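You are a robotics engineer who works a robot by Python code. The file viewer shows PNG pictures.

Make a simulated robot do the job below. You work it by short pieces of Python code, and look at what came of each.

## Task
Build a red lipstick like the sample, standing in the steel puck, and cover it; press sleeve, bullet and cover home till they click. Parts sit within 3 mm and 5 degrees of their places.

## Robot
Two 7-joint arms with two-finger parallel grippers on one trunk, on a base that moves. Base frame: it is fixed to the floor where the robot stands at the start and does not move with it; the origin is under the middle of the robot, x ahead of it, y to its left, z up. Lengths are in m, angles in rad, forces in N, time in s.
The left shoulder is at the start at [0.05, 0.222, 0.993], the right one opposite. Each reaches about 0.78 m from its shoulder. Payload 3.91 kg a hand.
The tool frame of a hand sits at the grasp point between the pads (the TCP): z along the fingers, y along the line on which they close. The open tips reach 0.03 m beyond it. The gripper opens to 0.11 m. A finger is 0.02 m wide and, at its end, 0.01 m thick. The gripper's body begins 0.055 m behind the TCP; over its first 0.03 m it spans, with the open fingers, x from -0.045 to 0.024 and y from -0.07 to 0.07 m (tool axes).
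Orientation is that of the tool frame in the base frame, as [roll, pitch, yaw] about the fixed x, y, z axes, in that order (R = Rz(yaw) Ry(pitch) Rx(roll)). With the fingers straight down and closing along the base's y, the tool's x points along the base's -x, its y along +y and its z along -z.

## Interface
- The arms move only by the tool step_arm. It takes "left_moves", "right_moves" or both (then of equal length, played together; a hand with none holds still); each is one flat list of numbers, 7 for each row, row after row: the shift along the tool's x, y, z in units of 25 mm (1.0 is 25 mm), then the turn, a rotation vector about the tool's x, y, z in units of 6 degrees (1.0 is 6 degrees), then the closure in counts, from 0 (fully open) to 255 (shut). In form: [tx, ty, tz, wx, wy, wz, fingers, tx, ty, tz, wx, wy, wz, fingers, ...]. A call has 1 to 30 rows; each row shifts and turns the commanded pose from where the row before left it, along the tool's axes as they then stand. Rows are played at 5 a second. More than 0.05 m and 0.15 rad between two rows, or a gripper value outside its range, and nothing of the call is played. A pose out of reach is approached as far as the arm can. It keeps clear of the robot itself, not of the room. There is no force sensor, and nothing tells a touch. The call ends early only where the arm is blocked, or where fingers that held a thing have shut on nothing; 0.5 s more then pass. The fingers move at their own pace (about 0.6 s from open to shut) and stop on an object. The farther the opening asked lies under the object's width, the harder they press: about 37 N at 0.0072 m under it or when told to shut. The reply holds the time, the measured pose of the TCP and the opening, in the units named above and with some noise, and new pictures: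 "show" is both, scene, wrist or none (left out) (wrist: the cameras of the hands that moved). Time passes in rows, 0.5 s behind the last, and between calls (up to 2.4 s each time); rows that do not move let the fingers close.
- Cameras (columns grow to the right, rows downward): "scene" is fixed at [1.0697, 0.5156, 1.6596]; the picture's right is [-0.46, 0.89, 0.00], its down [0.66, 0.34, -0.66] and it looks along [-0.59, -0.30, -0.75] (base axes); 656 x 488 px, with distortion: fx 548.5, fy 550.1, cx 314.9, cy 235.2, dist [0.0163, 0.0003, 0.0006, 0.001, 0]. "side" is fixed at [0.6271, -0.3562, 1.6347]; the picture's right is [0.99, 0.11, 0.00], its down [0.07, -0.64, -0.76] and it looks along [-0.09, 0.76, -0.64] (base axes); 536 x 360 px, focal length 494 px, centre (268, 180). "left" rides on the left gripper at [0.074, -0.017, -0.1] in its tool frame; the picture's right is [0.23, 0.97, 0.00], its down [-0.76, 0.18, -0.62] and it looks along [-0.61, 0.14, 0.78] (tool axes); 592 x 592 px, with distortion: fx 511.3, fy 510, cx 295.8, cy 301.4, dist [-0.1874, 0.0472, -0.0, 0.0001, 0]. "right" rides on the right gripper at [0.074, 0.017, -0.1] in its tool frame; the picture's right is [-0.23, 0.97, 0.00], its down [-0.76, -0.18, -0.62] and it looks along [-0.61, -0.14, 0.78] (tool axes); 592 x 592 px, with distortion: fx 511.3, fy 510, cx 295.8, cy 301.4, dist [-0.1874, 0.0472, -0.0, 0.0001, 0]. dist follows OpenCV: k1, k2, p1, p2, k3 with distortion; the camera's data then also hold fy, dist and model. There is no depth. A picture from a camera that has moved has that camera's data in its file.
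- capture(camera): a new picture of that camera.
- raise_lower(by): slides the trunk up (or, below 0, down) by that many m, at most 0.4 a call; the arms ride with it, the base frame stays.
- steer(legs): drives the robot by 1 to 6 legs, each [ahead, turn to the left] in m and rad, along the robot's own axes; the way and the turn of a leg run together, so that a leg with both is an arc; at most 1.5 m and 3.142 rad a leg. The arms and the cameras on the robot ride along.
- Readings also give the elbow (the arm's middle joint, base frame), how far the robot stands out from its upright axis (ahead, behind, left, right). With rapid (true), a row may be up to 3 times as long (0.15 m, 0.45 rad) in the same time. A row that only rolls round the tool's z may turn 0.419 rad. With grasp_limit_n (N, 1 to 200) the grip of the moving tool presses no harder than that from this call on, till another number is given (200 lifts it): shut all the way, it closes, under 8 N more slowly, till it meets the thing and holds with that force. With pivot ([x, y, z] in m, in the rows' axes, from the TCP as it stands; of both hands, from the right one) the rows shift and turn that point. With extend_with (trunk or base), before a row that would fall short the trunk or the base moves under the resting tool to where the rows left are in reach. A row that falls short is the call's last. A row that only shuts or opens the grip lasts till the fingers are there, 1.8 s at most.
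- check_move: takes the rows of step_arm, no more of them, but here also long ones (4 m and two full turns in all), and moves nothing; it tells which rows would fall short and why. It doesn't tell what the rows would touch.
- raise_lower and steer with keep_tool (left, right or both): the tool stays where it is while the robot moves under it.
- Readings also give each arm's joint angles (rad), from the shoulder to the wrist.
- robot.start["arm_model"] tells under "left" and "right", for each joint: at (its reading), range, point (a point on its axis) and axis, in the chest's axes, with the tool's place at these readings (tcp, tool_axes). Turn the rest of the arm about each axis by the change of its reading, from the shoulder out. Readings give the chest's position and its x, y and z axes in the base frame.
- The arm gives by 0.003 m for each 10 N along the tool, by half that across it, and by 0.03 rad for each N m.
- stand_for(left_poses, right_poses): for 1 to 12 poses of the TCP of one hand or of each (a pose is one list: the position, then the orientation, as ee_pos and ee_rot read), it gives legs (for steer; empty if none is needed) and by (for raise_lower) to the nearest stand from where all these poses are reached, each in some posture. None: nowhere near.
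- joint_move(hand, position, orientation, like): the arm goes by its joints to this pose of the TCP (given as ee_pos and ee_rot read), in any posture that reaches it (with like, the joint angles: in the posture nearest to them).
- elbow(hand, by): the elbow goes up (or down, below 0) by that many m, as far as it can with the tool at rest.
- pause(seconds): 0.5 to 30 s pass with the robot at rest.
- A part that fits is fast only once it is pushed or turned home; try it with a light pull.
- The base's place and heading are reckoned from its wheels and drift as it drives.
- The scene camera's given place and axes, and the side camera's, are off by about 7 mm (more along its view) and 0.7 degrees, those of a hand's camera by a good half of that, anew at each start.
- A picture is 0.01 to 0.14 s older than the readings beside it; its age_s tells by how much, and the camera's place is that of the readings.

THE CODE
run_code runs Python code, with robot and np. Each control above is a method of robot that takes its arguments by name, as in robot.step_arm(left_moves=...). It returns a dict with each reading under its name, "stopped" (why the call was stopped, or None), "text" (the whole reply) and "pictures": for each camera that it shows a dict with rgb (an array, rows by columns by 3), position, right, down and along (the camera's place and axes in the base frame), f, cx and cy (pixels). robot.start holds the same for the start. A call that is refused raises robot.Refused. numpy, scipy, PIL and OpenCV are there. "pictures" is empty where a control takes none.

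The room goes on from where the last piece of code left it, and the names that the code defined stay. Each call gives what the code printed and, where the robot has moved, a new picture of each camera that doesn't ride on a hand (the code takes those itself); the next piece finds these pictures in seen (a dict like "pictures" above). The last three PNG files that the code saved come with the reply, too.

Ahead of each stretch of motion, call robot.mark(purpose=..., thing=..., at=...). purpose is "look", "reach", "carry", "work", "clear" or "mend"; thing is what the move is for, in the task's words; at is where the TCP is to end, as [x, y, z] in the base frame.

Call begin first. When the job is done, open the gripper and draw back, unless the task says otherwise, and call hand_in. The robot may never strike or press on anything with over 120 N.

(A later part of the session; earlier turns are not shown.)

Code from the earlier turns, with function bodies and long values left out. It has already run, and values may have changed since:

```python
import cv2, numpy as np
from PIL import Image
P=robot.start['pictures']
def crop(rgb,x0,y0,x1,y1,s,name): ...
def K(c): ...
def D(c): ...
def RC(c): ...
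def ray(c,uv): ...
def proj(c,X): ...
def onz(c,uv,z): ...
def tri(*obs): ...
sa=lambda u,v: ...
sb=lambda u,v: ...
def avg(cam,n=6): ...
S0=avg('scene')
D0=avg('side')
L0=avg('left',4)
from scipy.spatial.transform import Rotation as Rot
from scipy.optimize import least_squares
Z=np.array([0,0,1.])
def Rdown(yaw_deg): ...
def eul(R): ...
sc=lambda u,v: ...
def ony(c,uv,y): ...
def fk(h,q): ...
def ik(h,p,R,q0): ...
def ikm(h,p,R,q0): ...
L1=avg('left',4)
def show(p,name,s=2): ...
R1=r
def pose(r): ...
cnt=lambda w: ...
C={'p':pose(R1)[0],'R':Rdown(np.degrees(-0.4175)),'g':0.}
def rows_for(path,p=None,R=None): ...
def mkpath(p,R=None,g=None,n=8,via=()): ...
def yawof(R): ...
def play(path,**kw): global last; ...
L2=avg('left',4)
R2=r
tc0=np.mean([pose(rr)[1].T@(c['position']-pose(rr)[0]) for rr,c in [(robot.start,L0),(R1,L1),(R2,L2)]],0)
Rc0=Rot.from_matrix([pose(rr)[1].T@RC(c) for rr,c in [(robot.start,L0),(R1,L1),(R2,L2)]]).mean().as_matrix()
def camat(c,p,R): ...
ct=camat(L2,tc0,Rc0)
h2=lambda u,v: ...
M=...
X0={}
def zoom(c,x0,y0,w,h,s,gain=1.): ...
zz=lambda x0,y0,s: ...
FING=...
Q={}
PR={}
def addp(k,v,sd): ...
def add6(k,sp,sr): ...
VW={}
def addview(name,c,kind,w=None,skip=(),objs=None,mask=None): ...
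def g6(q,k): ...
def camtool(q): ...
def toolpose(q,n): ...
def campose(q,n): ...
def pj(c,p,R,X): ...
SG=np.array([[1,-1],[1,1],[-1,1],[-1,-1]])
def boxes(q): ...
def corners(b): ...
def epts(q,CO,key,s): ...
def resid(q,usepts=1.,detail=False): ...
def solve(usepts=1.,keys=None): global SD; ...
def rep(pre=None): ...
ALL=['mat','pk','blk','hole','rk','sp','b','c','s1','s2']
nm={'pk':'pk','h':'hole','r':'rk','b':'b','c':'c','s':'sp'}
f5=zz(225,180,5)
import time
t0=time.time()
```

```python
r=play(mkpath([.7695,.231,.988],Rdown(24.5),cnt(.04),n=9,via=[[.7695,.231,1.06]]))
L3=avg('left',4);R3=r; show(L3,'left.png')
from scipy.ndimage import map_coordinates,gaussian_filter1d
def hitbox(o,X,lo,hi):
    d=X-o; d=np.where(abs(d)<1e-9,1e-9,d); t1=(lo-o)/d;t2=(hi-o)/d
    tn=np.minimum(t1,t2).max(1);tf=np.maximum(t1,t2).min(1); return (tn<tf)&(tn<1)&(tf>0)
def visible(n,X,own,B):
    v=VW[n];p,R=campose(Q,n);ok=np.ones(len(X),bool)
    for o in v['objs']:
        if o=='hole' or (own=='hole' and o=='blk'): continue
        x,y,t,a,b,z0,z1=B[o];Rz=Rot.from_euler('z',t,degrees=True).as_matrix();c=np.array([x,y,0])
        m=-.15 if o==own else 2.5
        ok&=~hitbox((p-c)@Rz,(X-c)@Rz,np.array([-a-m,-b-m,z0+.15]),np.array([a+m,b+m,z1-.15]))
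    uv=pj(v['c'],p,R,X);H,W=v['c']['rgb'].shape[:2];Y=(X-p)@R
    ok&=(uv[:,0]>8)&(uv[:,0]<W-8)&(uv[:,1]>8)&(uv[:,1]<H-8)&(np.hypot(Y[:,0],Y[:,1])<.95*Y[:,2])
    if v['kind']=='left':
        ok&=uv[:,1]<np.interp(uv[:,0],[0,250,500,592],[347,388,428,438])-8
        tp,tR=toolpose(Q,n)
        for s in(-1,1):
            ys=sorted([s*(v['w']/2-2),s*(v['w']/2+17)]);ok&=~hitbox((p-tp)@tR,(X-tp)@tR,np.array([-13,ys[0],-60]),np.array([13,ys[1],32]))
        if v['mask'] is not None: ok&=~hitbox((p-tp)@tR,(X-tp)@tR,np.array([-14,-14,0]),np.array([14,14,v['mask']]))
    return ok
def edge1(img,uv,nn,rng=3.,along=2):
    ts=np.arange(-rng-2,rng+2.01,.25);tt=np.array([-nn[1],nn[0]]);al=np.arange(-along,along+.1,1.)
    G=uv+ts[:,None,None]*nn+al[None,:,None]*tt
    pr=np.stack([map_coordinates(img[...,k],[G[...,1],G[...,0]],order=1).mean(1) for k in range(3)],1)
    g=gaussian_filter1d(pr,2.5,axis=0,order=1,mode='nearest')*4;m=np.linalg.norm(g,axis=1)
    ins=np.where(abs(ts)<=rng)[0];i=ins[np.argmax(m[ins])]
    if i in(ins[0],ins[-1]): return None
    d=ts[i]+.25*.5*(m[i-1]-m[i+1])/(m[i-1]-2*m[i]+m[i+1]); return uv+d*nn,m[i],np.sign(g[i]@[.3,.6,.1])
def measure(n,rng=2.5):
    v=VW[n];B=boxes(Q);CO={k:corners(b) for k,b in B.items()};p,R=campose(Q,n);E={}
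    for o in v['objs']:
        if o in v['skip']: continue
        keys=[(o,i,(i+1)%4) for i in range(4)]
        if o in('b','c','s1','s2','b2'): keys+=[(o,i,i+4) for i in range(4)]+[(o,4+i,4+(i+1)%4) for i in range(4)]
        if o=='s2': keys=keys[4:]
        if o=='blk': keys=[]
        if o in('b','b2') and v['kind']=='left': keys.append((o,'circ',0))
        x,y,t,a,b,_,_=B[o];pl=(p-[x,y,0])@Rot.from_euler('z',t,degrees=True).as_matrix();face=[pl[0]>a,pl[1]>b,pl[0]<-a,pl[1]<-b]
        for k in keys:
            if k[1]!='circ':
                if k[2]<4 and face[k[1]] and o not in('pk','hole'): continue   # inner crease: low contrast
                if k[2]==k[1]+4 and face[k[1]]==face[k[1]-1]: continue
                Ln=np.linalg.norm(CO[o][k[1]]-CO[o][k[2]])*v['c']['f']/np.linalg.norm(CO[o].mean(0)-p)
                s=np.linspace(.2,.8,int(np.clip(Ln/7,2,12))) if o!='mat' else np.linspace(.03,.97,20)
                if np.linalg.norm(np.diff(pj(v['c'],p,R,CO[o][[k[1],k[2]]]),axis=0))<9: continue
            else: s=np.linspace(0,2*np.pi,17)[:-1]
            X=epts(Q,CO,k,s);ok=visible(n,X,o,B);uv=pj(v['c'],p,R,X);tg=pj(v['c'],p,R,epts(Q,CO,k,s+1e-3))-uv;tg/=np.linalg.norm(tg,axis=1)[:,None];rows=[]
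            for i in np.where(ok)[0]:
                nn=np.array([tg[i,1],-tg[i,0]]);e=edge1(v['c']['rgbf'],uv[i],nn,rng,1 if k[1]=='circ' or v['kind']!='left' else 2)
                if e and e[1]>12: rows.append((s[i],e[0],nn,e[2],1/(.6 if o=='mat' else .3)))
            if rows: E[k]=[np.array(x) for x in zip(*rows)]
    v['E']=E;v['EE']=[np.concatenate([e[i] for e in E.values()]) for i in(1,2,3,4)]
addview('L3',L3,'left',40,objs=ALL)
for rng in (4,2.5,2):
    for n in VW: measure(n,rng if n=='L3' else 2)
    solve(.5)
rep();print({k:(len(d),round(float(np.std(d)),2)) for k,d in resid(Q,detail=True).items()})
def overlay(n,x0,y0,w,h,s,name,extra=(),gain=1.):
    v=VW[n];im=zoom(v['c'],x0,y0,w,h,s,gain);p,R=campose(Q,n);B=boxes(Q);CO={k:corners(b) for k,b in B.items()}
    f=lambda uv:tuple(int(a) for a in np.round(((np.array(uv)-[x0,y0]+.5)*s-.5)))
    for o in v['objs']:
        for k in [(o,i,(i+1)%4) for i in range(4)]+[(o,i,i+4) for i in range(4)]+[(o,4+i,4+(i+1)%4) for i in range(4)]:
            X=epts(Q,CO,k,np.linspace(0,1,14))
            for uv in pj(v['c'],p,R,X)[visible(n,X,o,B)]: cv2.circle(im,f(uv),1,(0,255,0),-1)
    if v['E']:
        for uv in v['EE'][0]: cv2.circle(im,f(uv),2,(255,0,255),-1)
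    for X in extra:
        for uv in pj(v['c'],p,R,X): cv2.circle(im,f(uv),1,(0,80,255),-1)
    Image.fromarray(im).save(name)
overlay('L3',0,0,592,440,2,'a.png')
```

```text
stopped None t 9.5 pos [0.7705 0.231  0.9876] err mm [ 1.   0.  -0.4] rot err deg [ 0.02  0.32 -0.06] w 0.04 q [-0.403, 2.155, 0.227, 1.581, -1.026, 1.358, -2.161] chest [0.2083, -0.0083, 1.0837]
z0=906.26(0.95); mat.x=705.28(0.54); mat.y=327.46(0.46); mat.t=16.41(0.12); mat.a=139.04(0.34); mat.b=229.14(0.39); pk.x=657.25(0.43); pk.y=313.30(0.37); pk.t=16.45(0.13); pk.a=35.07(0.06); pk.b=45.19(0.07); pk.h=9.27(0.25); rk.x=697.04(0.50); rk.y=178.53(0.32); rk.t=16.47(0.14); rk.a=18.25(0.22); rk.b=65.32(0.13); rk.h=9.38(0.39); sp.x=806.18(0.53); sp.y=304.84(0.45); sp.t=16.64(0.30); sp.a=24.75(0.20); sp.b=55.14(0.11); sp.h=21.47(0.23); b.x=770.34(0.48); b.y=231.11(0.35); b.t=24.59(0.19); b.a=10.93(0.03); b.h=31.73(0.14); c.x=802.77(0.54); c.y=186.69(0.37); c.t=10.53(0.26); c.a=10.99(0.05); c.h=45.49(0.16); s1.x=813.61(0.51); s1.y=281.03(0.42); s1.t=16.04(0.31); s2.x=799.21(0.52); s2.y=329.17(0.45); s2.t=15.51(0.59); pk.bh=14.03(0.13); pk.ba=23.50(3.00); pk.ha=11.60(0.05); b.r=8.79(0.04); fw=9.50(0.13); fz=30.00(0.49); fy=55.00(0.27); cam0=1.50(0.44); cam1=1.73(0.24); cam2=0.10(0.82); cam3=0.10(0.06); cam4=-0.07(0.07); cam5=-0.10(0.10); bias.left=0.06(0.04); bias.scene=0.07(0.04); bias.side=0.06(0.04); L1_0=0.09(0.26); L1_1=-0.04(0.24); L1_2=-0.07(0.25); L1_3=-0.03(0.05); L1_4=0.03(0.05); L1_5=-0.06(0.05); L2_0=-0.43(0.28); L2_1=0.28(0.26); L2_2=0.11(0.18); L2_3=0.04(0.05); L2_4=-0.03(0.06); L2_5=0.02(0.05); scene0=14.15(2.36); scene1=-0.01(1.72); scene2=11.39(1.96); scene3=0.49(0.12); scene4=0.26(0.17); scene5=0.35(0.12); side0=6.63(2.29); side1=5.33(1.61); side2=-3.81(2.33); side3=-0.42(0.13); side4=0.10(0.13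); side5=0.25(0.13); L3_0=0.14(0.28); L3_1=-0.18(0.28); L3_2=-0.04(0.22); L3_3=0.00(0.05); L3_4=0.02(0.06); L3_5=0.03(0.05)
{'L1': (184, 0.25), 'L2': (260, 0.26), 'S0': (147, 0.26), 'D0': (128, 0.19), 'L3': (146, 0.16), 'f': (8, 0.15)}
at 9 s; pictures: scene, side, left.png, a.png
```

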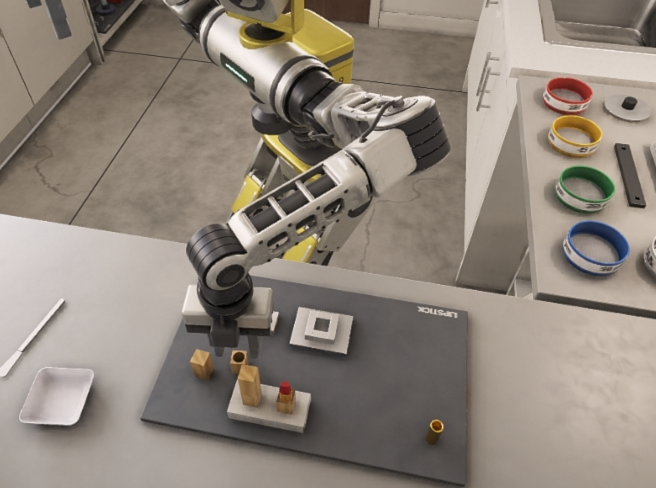

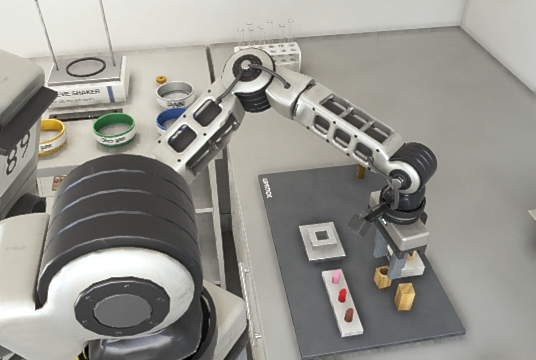

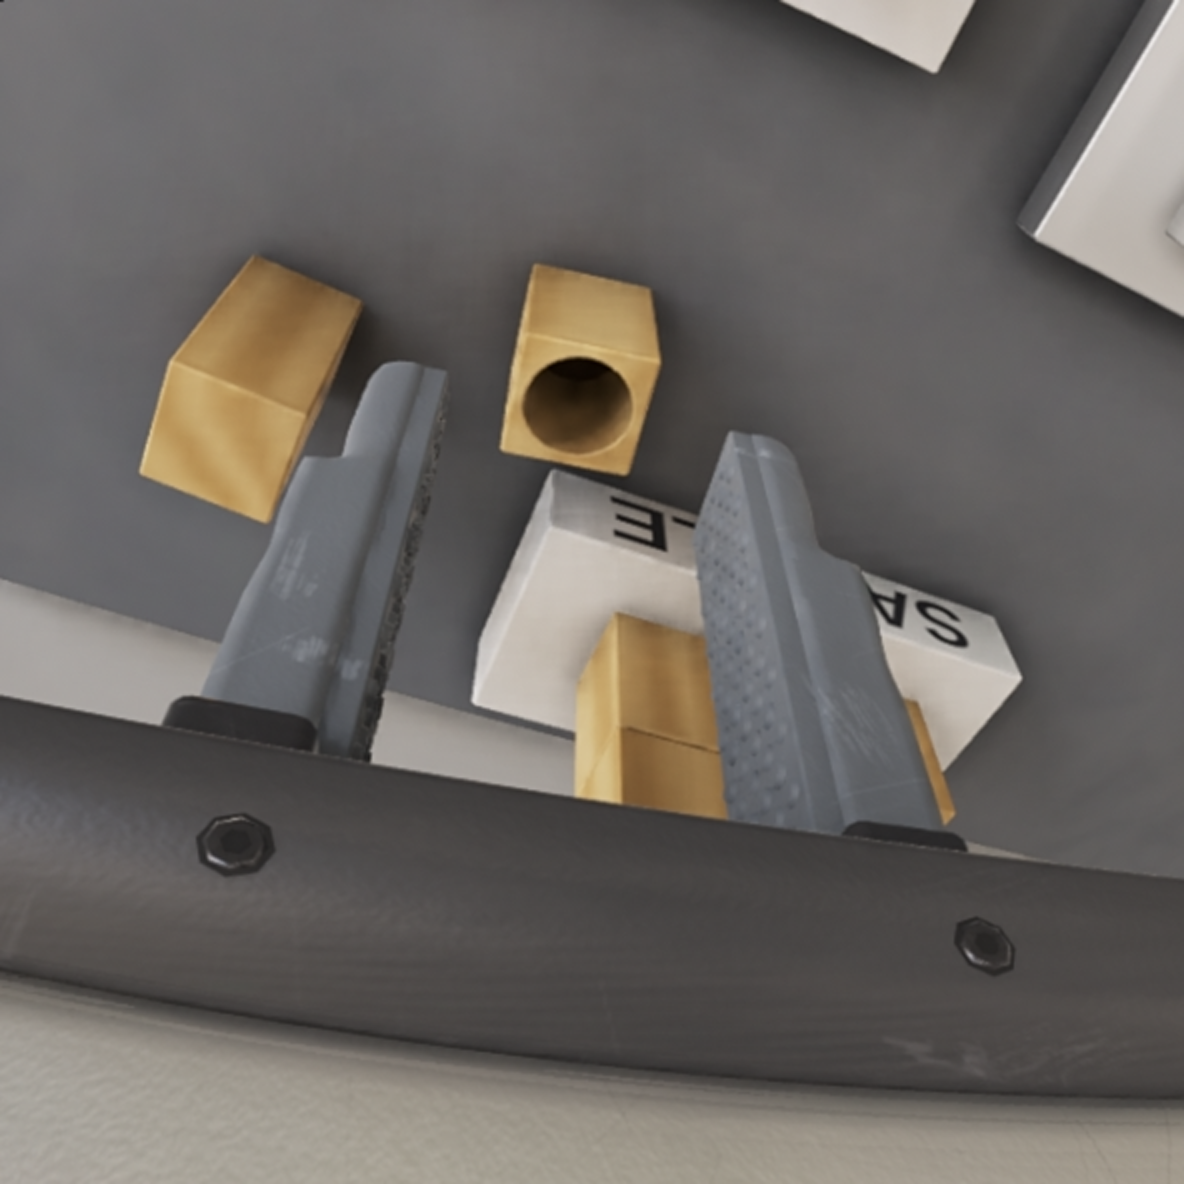

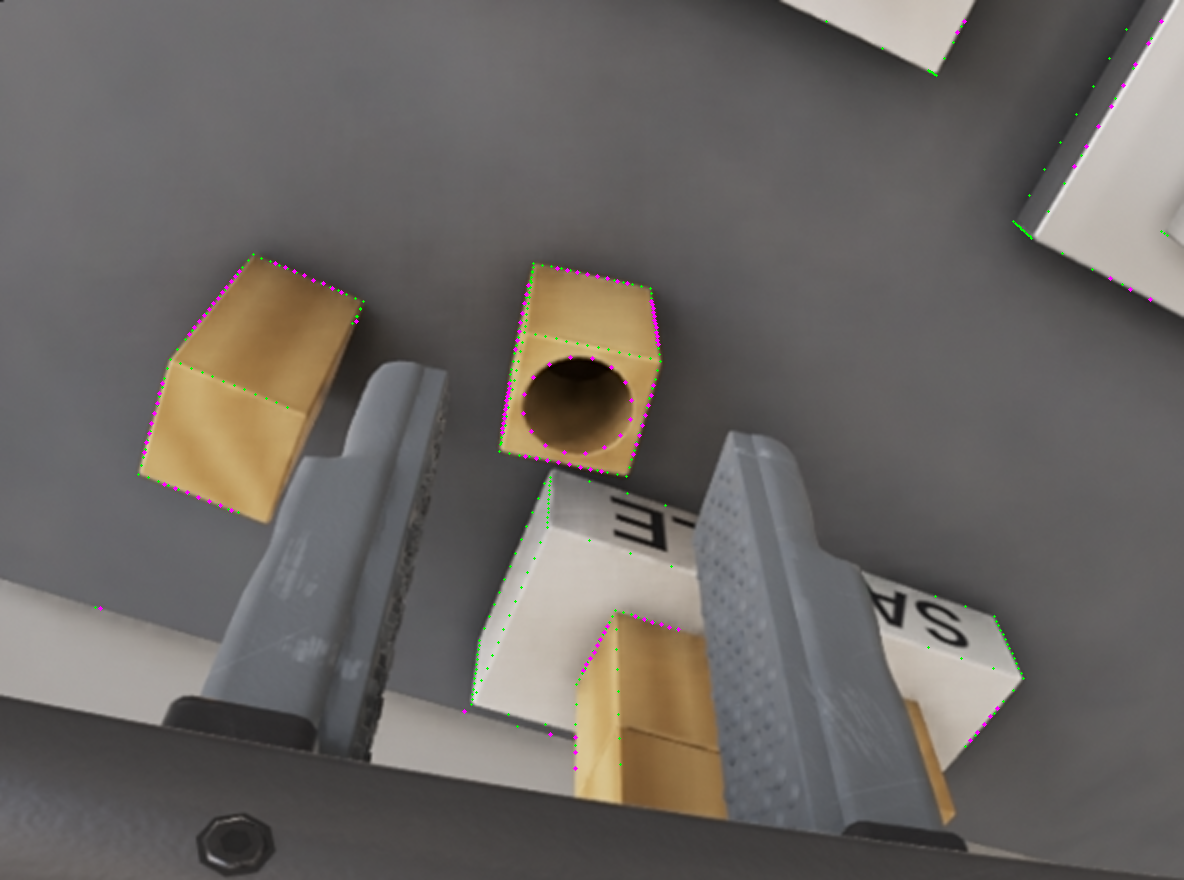

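```python
def tp(n):
    p,R=toolpose(Q,n); print(n,'tcp',p.round(2),'tip',(p+R[:,2]*30).round(2),'yaw',round(yawof(R),2),'zaxis deg',np.degrees(R[:2,2]).round(2)); return p,R
def corr(n,p_mm,R):
    pm,Rm=toolpose(Q,n); return C['p']+(np.array(p_mm)-pm)/1e3, R@Rm.T@C['R']
tp('L3')
p,R=corr('L3',[Q['b.x'],Q['b.y'],955.5],Rdown(Q['b.t']))
robot.mark(purpose='reach',thing='lipstick base',at=[.7703,.2311,.9555])
path=mkpath(p,R,cnt(.034),n=5)
r=play(path+[(p,R,255.)],grasp_limit_n=20)
L4=avg('left',4);R4=r; show(L4,'left.png')
addview('L4',L4,'left',22,objs=ALL,skip=('b',),mask=52)
def loc(n,extra=()):
    ks=[f'{n}_{i}' for i in range(6)]+list(extra)
    for rng in (3.5,2): measure(n,rng);solve(.5,ks)
    d=resid(Q,detail=True)[n];print('n',len(d),'sd',d.std().round(2));rep(n+'_');return tp(n)
loc('L4')
```

```text
L3 tcp [769.35 230.39 986.63] tip [769.19 230.43 956.63] yaw 24.42 zaxis deg [-0.3   0.09]
stopped None t 11.9 pos [0.7701 0.2296 0.9577] err mm [-0.4 -2.1  0.8] rot err deg [ 0.1   0.05 -0.05] w 0.0217 q [-0.449, 2.133, 0.211, 1.614, -1.063, 1.281, -2.138] chest [0.2083, -0.0083, 1.0837]
n 79 sd 0.2
L4_0=-0.01(0.08); L4_1=-0.51(0.03); L4_2=-0.85(0.05); L4_3=0.01(0.03); L4_4=0.04(0.06); L4_5=-0.06(0.03)
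L4 tcp [769.67 230.2  957.18] tip [769.76 230.16 927.18] yaw 24.67 zaxis deg [ 0.17 -0.08]
at 12 s; pictures: scene, side, left.png
```

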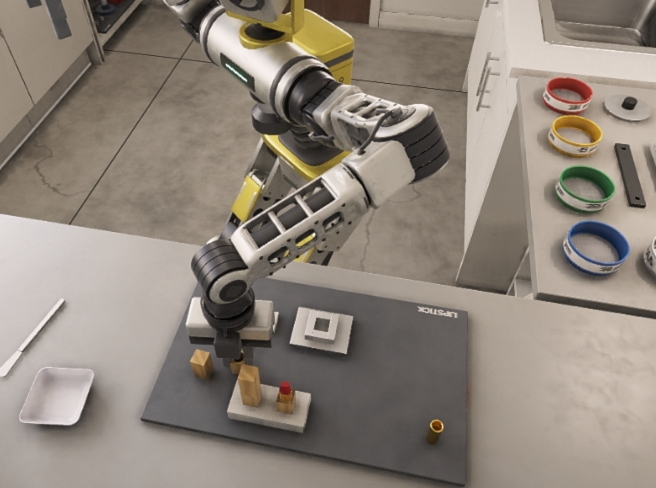

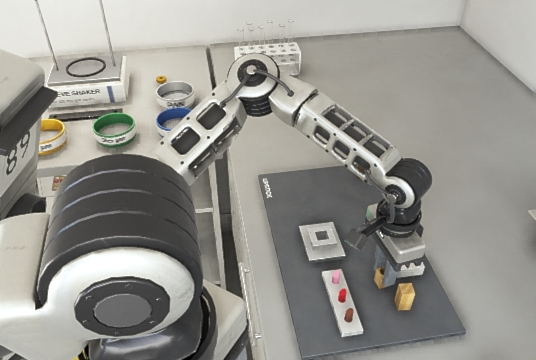

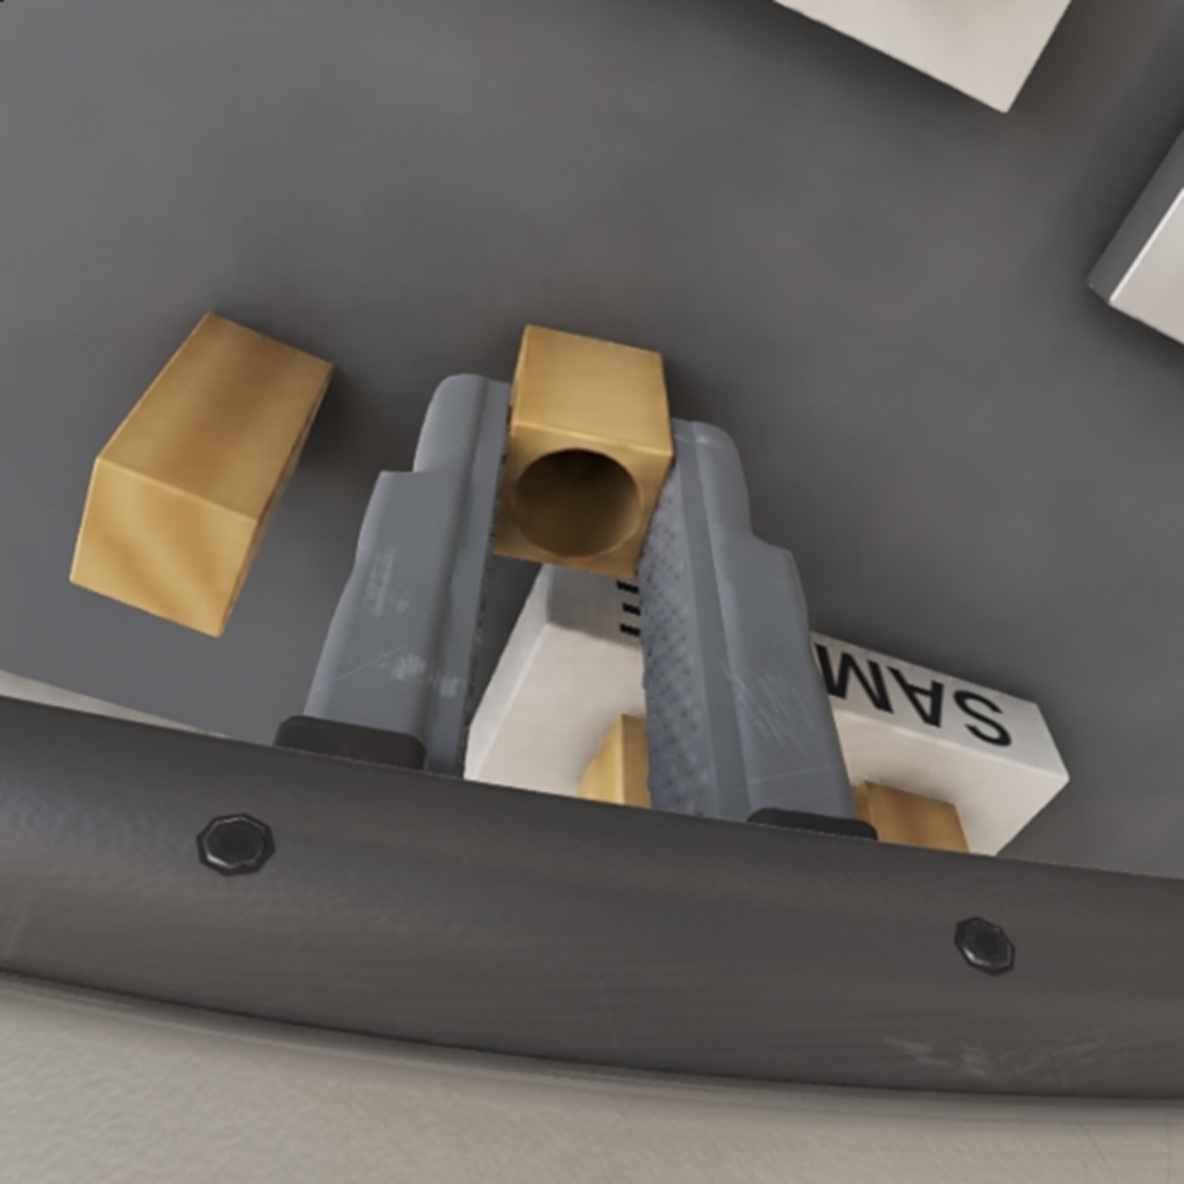

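```python
robot.mark(purpose='carry',thing='lipstick base',at=[.6573,.3133,.9665])
p,R=corr('L4',[Q['pk.x'],Q['pk.y'],986],Rdown(Q['pk.t']))
r=play(mkpath(p,R,n=12,via=[C['p']+[0,0,.07],p+[0,0,.04]]))
L5=avg('left',4);R5=r
addview('L5',L5,'left',22,objs=[o for o in ALL if o!='b'],mask=53)
loc('L5'); solve(.5); rep(('z0','pk','cam','b.','L')); tp('L5')
overlay('L5',0,0,592,440,2,'a.png')
Image.fromarray(zoom(L5,170,80,260,240,4)).save('b.png')
```

```text
stopped None t 14.7 pos [0.6564 0.3149 0.9867] err mm [-1.7  0.1  1. ] rot err deg [-0.17 -0.17  0.25] w 0.0217 q [0.574, 2.072, -0.586, 1.979, -1.169, 1.445, -2.328] chest [0.2087, -0.0081, 1.0831]
n 34 sd 0.08
L5_0=-1.26(0.08); L5_1=0.15(0.09); L5_2=0.59(0.09); L5_3=0.03(0.06); L5_4=0.02(0.06); L5_5=-0.02(0.04)
L5 tcp [656.34 314.11 985.68] tip [656.48 314.02 955.68] yaw 16.58 zaxis deg [ 0.26 -0.16]
z0=906.83(0.98); pk.x=657.33(0.39); pk.y=313.20(0.31); pk.t=16.45(0.11); pk.a=35.03(0.06); pk.b=45.11(0.07); pk.h=9.12(0.24); b.x=770.28(0.45); b.y=231.06(0.31); b.t=24.58(0.18); b.a=10.92(0.03); b.h=31.66(0.14); pk.bh=14.02(0.13); pk.ba=23.50(3.00); pk.ha=11.60(0.05); b.r=8.79(0.03); cam0=1.68(0.45); cam1=1.75(0.22); cam2=-0.10(0.83); cam3=0.10(0.05); cam4=-0.09(0.07); cam5=-0.07(0.10); L1_0=0.20(0.32); L1_1=-0.02(0.24); L1_2=-0.22(0.32); L1_3=-0.03(0.05); L1_4=0.02(0.05); L1_5=-0.04(0.04); L2_0=-0.31(0.25); L2_1=0.36(0.22); L2_2=0.08(0.18); L2_3=0.02(0.04); L2_4=-0.06(0.06); L2_5=0.03(0.04); L3_0=0.24(0.22); L3_1=-0.10(0.21); L3_2=0.10(0.22); L3_3=-0.02(0.04); L3_4=0.01(0.05); L3_5=0.05(0.05); L4_0=0.11(0.22); L4_1=-0.43(0.22); L4_2=-0.68(0.25); L4_3=0.01(0.04); L4_4=0.02(0.06); L4_5=-0.05(0.05); L5_0=-0.98(0.30); L5_1=0.14(0.22); L5_2=0.53(0.29); L5_3=0.02(0.06); L5_4=0.02(0.06); L5_5=-0.00(0.05)
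L5 tcp [656.62 314.11 985.63] tip [656.76 314.02 955.63] yaw 16.6 zaxis deg [ 0.27 -0.17]
at 15 s; pictures: scene, side, a.png, b.png
```

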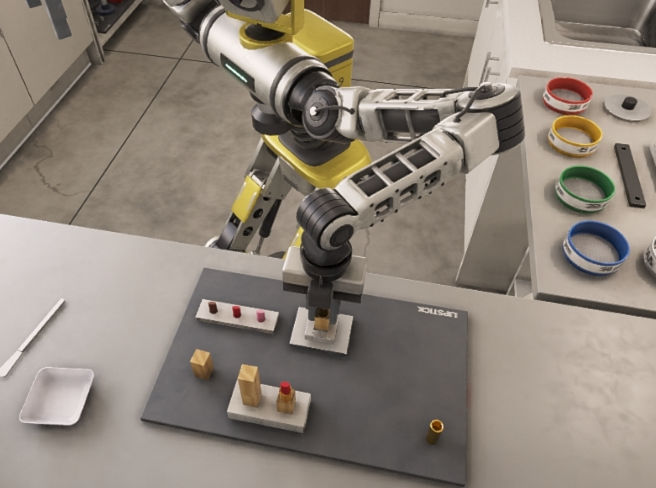

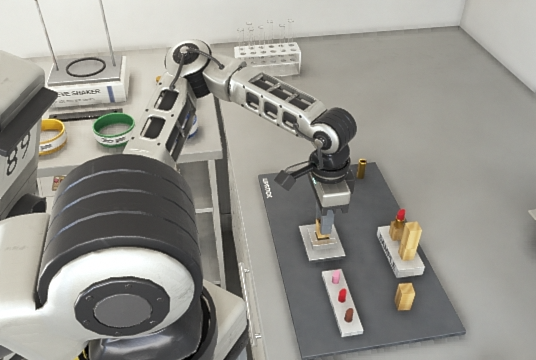

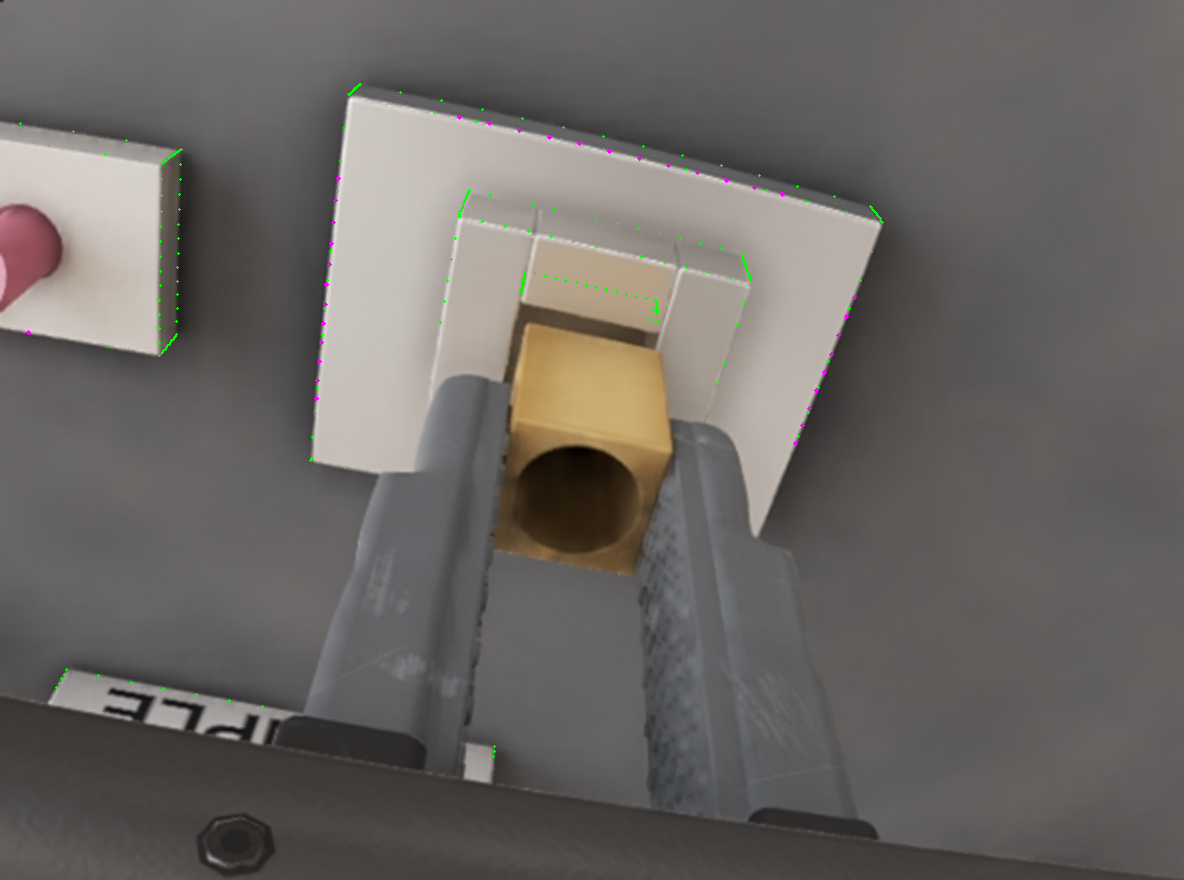

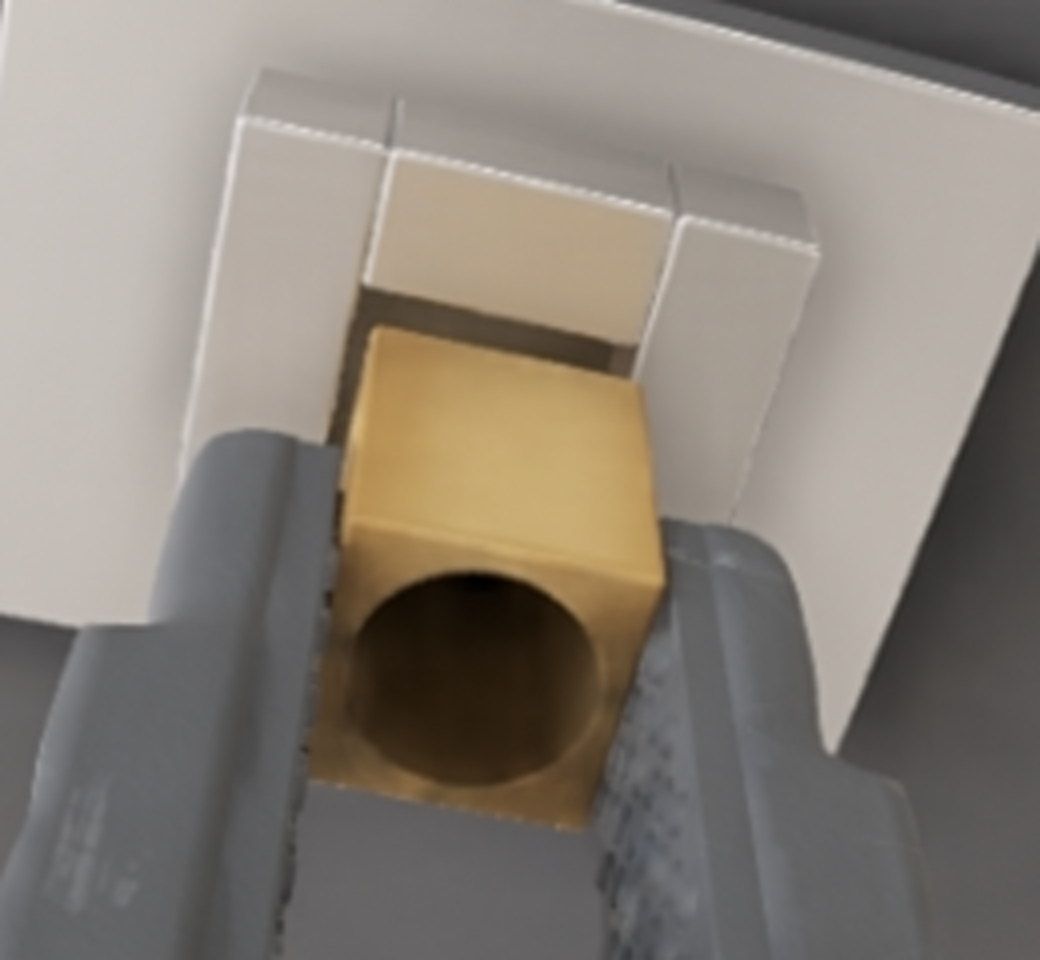

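```python
def merge(n,r):
    v=VW[n];p,R=pose(r);print(n,'ee-cam',(p*1e3-v['p']).round(2),np.degrees(Rot.from_matrix(R@v['R'].T).as_rotvec()).round(2))
    v['p']=(v['p']+p*1e3)/2;v['R']=Rot.from_matrix([R,v['R']]).mean().as_matrix()
    for i in range(3): PR[f'{n}_{i}']=(0,.35)
for n,rr in zip(['L1','L2','L3','L4','L5'],[R1,R2,R3,R4,R5]): merge(n,rr)
solve(.5);rep(('z0','pk','cam','b.','c.'))
def fitcurves(views,x0,sd,rngs=(4,2.5,2),thr=8,verbose=True):
    # views: list of (cam dict,p,R,curve function x->(N,3) list of polylines sample pts, tangent by pairs)
    x0=np.array(x0,float);x=x0.copy()
    for rng in rngs:
        obs=[]
        for c,p,R,f in views:
            X=f(x,0);uv=pj(c,p,R,X);tg=pj(c,p,R,f(x,1e-3))-uv;tg/=np.linalg.norm(tg,axis=1)[:,None];nn=np.stack([tg[:,1],-tg[:,0]],1)
            es=[edge1(c['rgbf'],a,b,rng,1) for a,b in zip(uv,nn)];ii=[i for i,e in enumerate(es) if e and e[1]>thr]
            obs.append((ii,np.array([es[i][0] for i in ii]).reshape(-1,2),nn[ii]))
        def res(x): return np.concatenate([((pj(c,p,R,f(x,0)[ii])-uv)*nn).sum(1)/.3 for (c,p,R,f),(ii,uv,nn) in zip(views,obs) if len(ii)]+[(x-x0)/sd])
        s=least_squares(lambda d:res(x+d),x*0,loss='soft_l1');x=x+s.x
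    if verbose: print('fit',x.round(2),'sd',np.sqrt(np.diag(np.linalg.inv(s.jac.T@s.jac))).round(2),'n',[len(o[0]) for o in obs],'med px',round(float(np.median(abs(s.fun[:-len(x)]))*.3),2))
    return x,obs
def drawfit(view,x,ob,x0,y0,w,h,s,gain=1.,extra=()):
    c,p,R,f=view;im=zoom(c,x0,y0,w,h,s,gain);g=lambda uv:tuple(int(a) for a in np.round(((np.array(uv)-[x0,y0]+.5)*s-.5)))
    for uv in ob[1]: cv2.circle(im,g(uv),2,(255,0,255),-1)
    for uv in pj(c,p,R,f(x,0)): cv2.circle(im,g(uv),1,(0,255,0),-1)
    for X in extra:
        for uv in pj(c,p,R,X): cv2.circle(im,g(uv),1,(0,120,255),-1)
    return im
def seg(a,b,e,n=8,lo=.15,hi=.85): return np.array(a)+(np.array(b)-np.array(a))*(np.linspace(lo,hi,n)+e)[:,None]
def circ(r,z,e,a0=0,a1=360,n=24):
    s=np.radians(np.linspace(a0,a1,n,endpoint=(a1-a0)<360))+e;return np.stack([r*np.cos(s),r*np.sin(s),z+0*s],1)
def xf(x,X): return X@cv2.Rodrigues(np.radians(x[3:6]))[0].T+x[:3]
def fbase(x,e):
    a=Q['b.a'];h=Q['b.h']
    return xf(x,np.concatenate([seg([a,-a,0],[a,a,0],e),seg([a,-a,0],[a,-a,-h],e,6,.1,.5),seg([a,a,0],[a,a,-h],e),seg([-a,-a,-h],[-a,a,-h],e),seg([a,a,-h],[-a,a,-h],e,4),circ(Q['b.r'],-h,e)]))
p4,R4t=toolpose(Q,'L4');print('expected',R4t.T@(np.array([Q['b.x'],Q['b.y'],Q['z0']])-p4))
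for c in (L4,L5):
    vw=(c,*camtool(Q),fbase);xb,ob=fitcurves([vw],[-.8,0,50.4,0,0,0],[2,1,.3,.5,2,.5])
Image.fromarray(drawfit(vw,xb,ob[0],230,140,130,160,6)).save('a.png')
p,R=tp('L5');bb=p+R@xb[:3];Rb=R@cv2.Rodrigues(np.radians(xb[3:6]))[0]
print('bottom',bb,'off',bb[:2]-[Q['pk.x'],Q['pk.y']],'yaw',yawof(Rb),'tilt',np.degrees(Rb[:2,2]),'floor',Q['z0']+Q['pk.h'])
```

```text
L1 ee-cam [ 0.23 -0.69 -0.02] [-0.02  0.   -0.03]
L2 ee-cam [-1.03  0.47  0.65] [ 0.06 -0.09  0.11]
L3 ee-cam [1.29 0.43 0.93] [-0.07  0.05  0.05]
L4 ee-cam [ 0.41 -1.11 -0.34] [ 0.1  -0.04 -0.11]
L5 ee-cam [-1.21  0.94  1.6 ] [ 0.   -0.01  0.11]
z0=906.85(1.00); pk.x=657.30(0.42); pk.y=313.26(0.34); pk.t=16.46(0.12); pk.a=35.06(0.06); pk.b=45.15(0.07); pk.h=9.18(0.24); b.x=770.35(0.49); b.y=231.10(0.33); b.t=24.59(0.18); b.a=10.93(0.03); b.h=31.70(0.14); c.x=802.80(0.54); c.y=186.70(0.35); c.t=10.38(0.18); c.a=11.01(0.03); c.h=45.43(0.12); pk.bh=14.00(0.13); pk.ba=23.50(3.00); pk.ha=11.60(0.05); b.r=8.79(0.03); cam0=1.73(0.47); cam1=1.73(0.22); cam2=-0.08(0.87); cam3=0.10(0.05); cam4=-0.08(0.07); cam5=-0.07(0.10)
expected [-0.6035  0.6345 50.6589]
fit [-0.38 -0.03 49.79  0.07 -0.02 -0.95] sd [0.11 0.11 0.21 0.19 0.12 0.42] n [54] med px 0.22
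fit [-0.51 -0.06 50.92  0.11  0.07 -1.03] sd [0.12 0.13 0.24 0.23 0.12 0.45] n [55] med px 0.28
L5 tcp [656.57 314.2  985.88] tip [656.72 314.11 955.88] yaw 16.62 zaxis deg [ 0.28 -0.18]
bottom [657.3272 314.1349 934.9643] off [0.0276 0.8713] yaw 17.654909912102568 tilt [ 0.2467 -0.3107] floor 916.0272565336779
at 15 s; pictures: a.png
```

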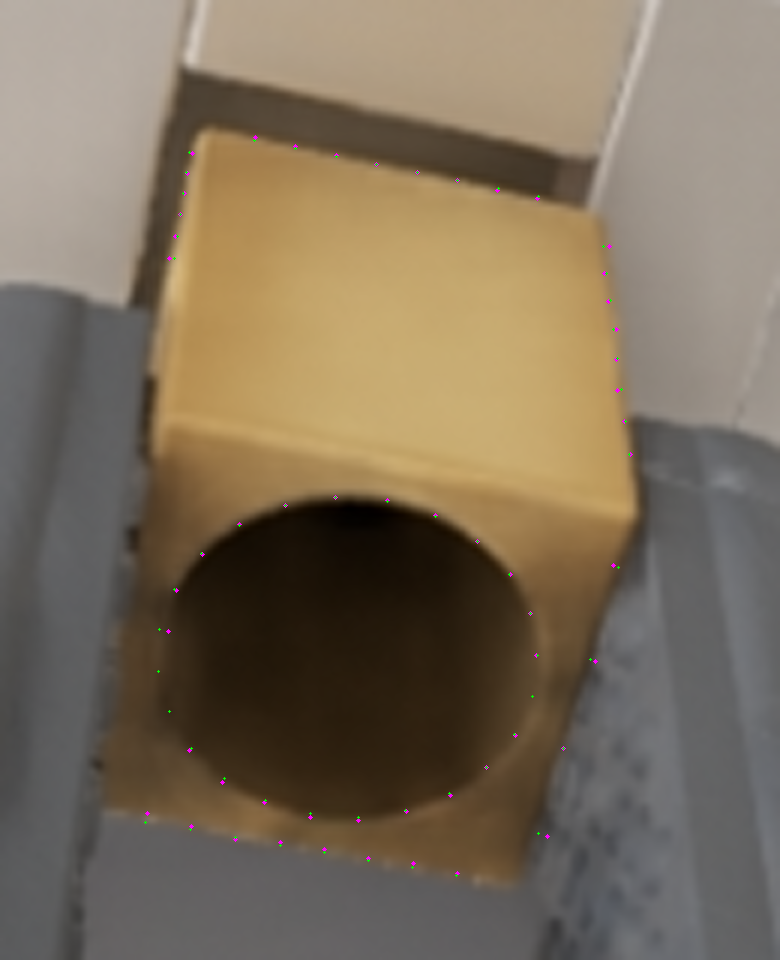

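```python
def look(n,w,mask=None,objs=None,skip=(),extra=()):
    c=avg('left',4);globals()[n]=c;addview(n,c,'left',w,objs=objs or OBJ,mask=mask,skip=skip);merge(n,last);return loc(n,extra)
OBJ=[o for o in ALL if o!='b']
Rz=lambda d:Rot.from_euler('z',d,degrees=True).as_matrix()
R=Rz(-.9)@C['R'];p0=C['p'].copy()
r=play([(p0+[0,-.0009,-.002],R,255.),(p0+[0,-.0009,-.004],R,255.),(p0+[0,-.0009,-.0057],R,255.),(p0+[0,-.0009,-.0075],R,255.)])
p,R=look('L6',22,53)
vw=(L6,*camtool(Q),fbase);xb,ob=fitcurves([vw],[-.5,0,50.8,0,0,0],[2,1,.3,.5,2,.5])
bb=p+R@xb[:3];Rb=R@cv2.Rodrigues(np.radians(xb[3:6]))[0]
print('bottom',bb,'off',bb[:2]-[Q['pk.x'],Q['pk.y']],'yaw',yawof(Rb),'tilt',np.degrees(Rb[:2,2]))
Image.fromarray(drawfit(vw,xb,ob[0],210,110,170,190,5)).save('a.png')
```

```text
stopped None t 15.8 pos [0.6576 0.3128 0.9822] err mm [-0.5 -1.1  4. ] rot err deg [ 0.09 -0.45  0.07] w 0.0217 q [0.574, 2.066, -0.597, 1.986, -1.183, 1.435, -2.339] chest [0.2076, -0.0074, 1.0826]
L6 ee-cam [ 0.63 -0.1   1.03] [-0.05  0.03 -0.02]
n 34 sd 0.08
L6_0=-0.61(0.07); L6_1=0.35(0.08); L6_2=0.48(0.09); L6_3=0.01(0.06); L6_4=0.01(0.06); L6_5=0.00(0.04)
L6 tcp [656.68 313.2  982.16] tip [656.98 313.25 952.16] yaw 15.63 zaxis deg [0.58 0.1 ]
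fit [-0.55 -0.06 51.02  0.1   0.14 -0.68] sd [0.1  0.12 0.21 0.22 0.12 0.39] n [57] med px 0.31
bottom [657.7357 313.3836 931.1466] off [0.4362 0.12  ] yaw 16.31224284583616 tilt [ 0.4758 -0.0257]
at 16 s; pictures: scene, side, a.png
```

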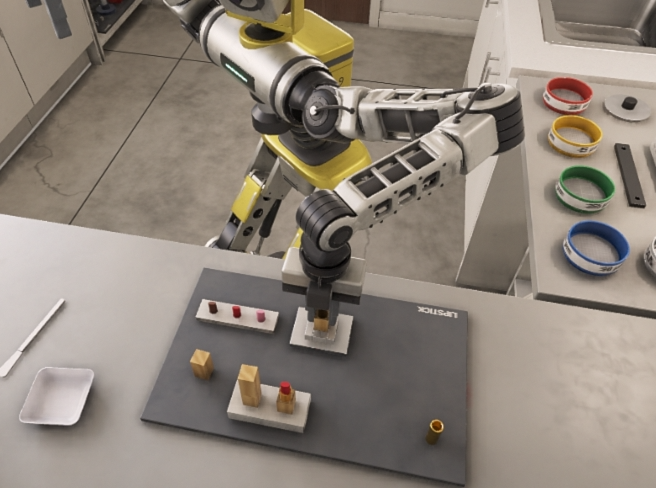

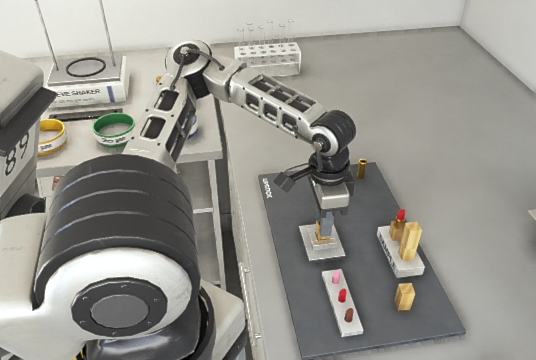

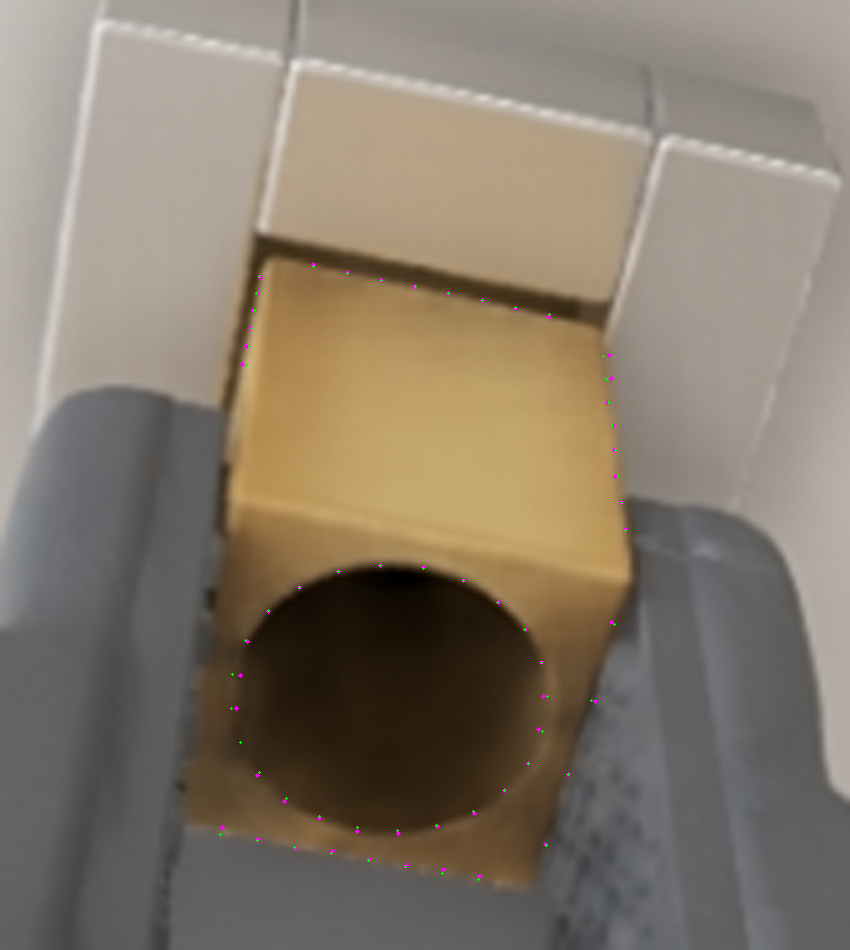

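```python
th=np.radians(16.46); U=np.array([np.cos(th),np.sin(th),0]); V=np.array([-np.sin(th),np.cos(th),0])
robot.mark(purpose='mend',thing='lipstick base',at=[.656,.313,.9825])
p0=C['p'].copy();R=C['R']
r=play([(p0+Z*.003-U*.0002,R,255.),(p0+Z*.004-U*.0007,R,255.)])
def chkbase(n):
    global xb
    p,R=look(n,22,53)
    vw=(globals()[n],*camtool(Q),fbase);xb,ob=fitcurves([vw],[-.5,0,50.8,0,0,0],[2,1,.3,.5,2,.5])
    bb=p+R@xb[:3];Rb=R@cv2.Rodrigues(np.radians(xb[3:6]))[0];d=bb-[Q['pk.x'],Q['pk.y'],0]
    print('bottom',bb,'off uv',d@U,d@V,'yaw',yawof(Rb),'tilt',np.degrees(Rb[:2,2]))
    Image.fromarray(drawfit(vw,xb,ob[0],210,110,170,190,5)).save('a.png')
chkbase('L7')
```

```text
stopped None t 16.5 pos [0.6561 0.313  0.9835] err mm [-1.3 -0.7  1.3] rot err deg [ 0.01 -0.17  0.07] w 0.0217 q [0.578, 2.068, -0.597, 1.988, -1.176, 1.438, -2.34] chest [0.208, -0.0082, 1.0805]
L7 ee-cam [-0.71  0.01  1.52] [ 0.11  0.1  -0.03]
n 34 sd 0.11
L7_0=-0.47(0.07); L7_1=0.14(0.08); L7_2=-0.43(0.09); L7_3=-0.00(0.06); L7_4=-0.00(0.06); L7_5=0.01(0.04)
L7 tcp [655.99 313.13 982.31] tip [656.17 313.1  952.31] yaw 15.65 zaxis deg [ 0.35 -0.07]
fit [ 0.56 -0.48 50.2   0.65  1.25 -0.53] sd [0.11 0.14 0.22 0.27 0.14 0.36] n [56] med px 0.3
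bottom [655.8841 312.4654 932.1035] off uv -1.583593507838543 -0.3644393443147496 yaw 16.166552098247642 tilt [-0.6701 -1.0335]
at 17 s; pictures: scene, side, a.png
```

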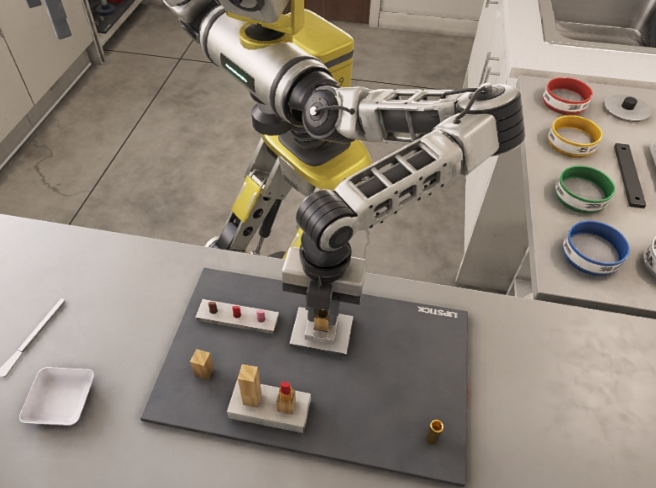

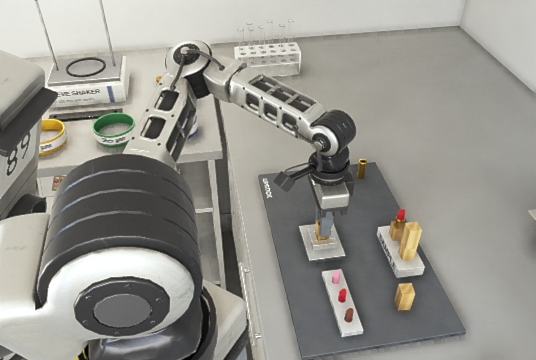

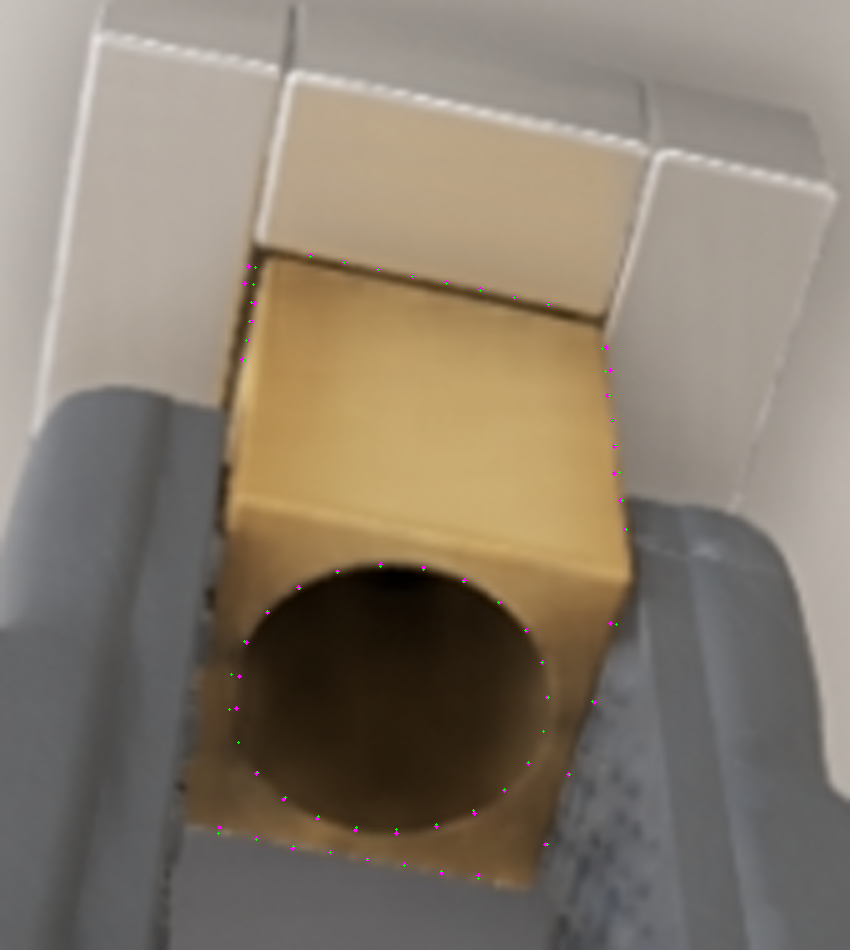

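```python
robot.mark(purpose='carry',thing='lipstick base',at=[.656,.313,.968])
p0=C['p']-V*.00025;R=C['R']
r=play([(p0-Z*.0003,R,255.),(p0-Z*.002,R,255.),(p0-Z*.0045,R,255.)])
look('L8',22,53);Image.fromarray(zoom(L8,210,110,170,190,5)).save('a.png')
```

```text
stopped None t 17.4 pos [0.6576 0.3129 0.9786] err mm [ 0.1 -0.6  0.9] rot err deg [ 0.01 -0.17  0.07] w 0.0217 q [0.576, 2.063, -0.607, 1.99, -1.185, 1.428, -2.339] chest [0.208, -0.0083, 1.0805]
L8 ee-cam [0.2  0.61 2.59] [ 0.13 -0.04  0.03]
n 33 sd 0.08
L8_0=-0.80(0.07); L8_1=0.72(0.08); L8_2=0.44(0.09); L8_3=0.01(0.06); L8_4=0.01(0.06); L8_5=0.02(0.05)
L8 tcp [656.71 313.32 977.74] tip [656.85 313.28 947.74] yaw 15.62 zaxis deg [ 0.27 -0.06]
at 17 s; pictures: scene, side, a.png
```

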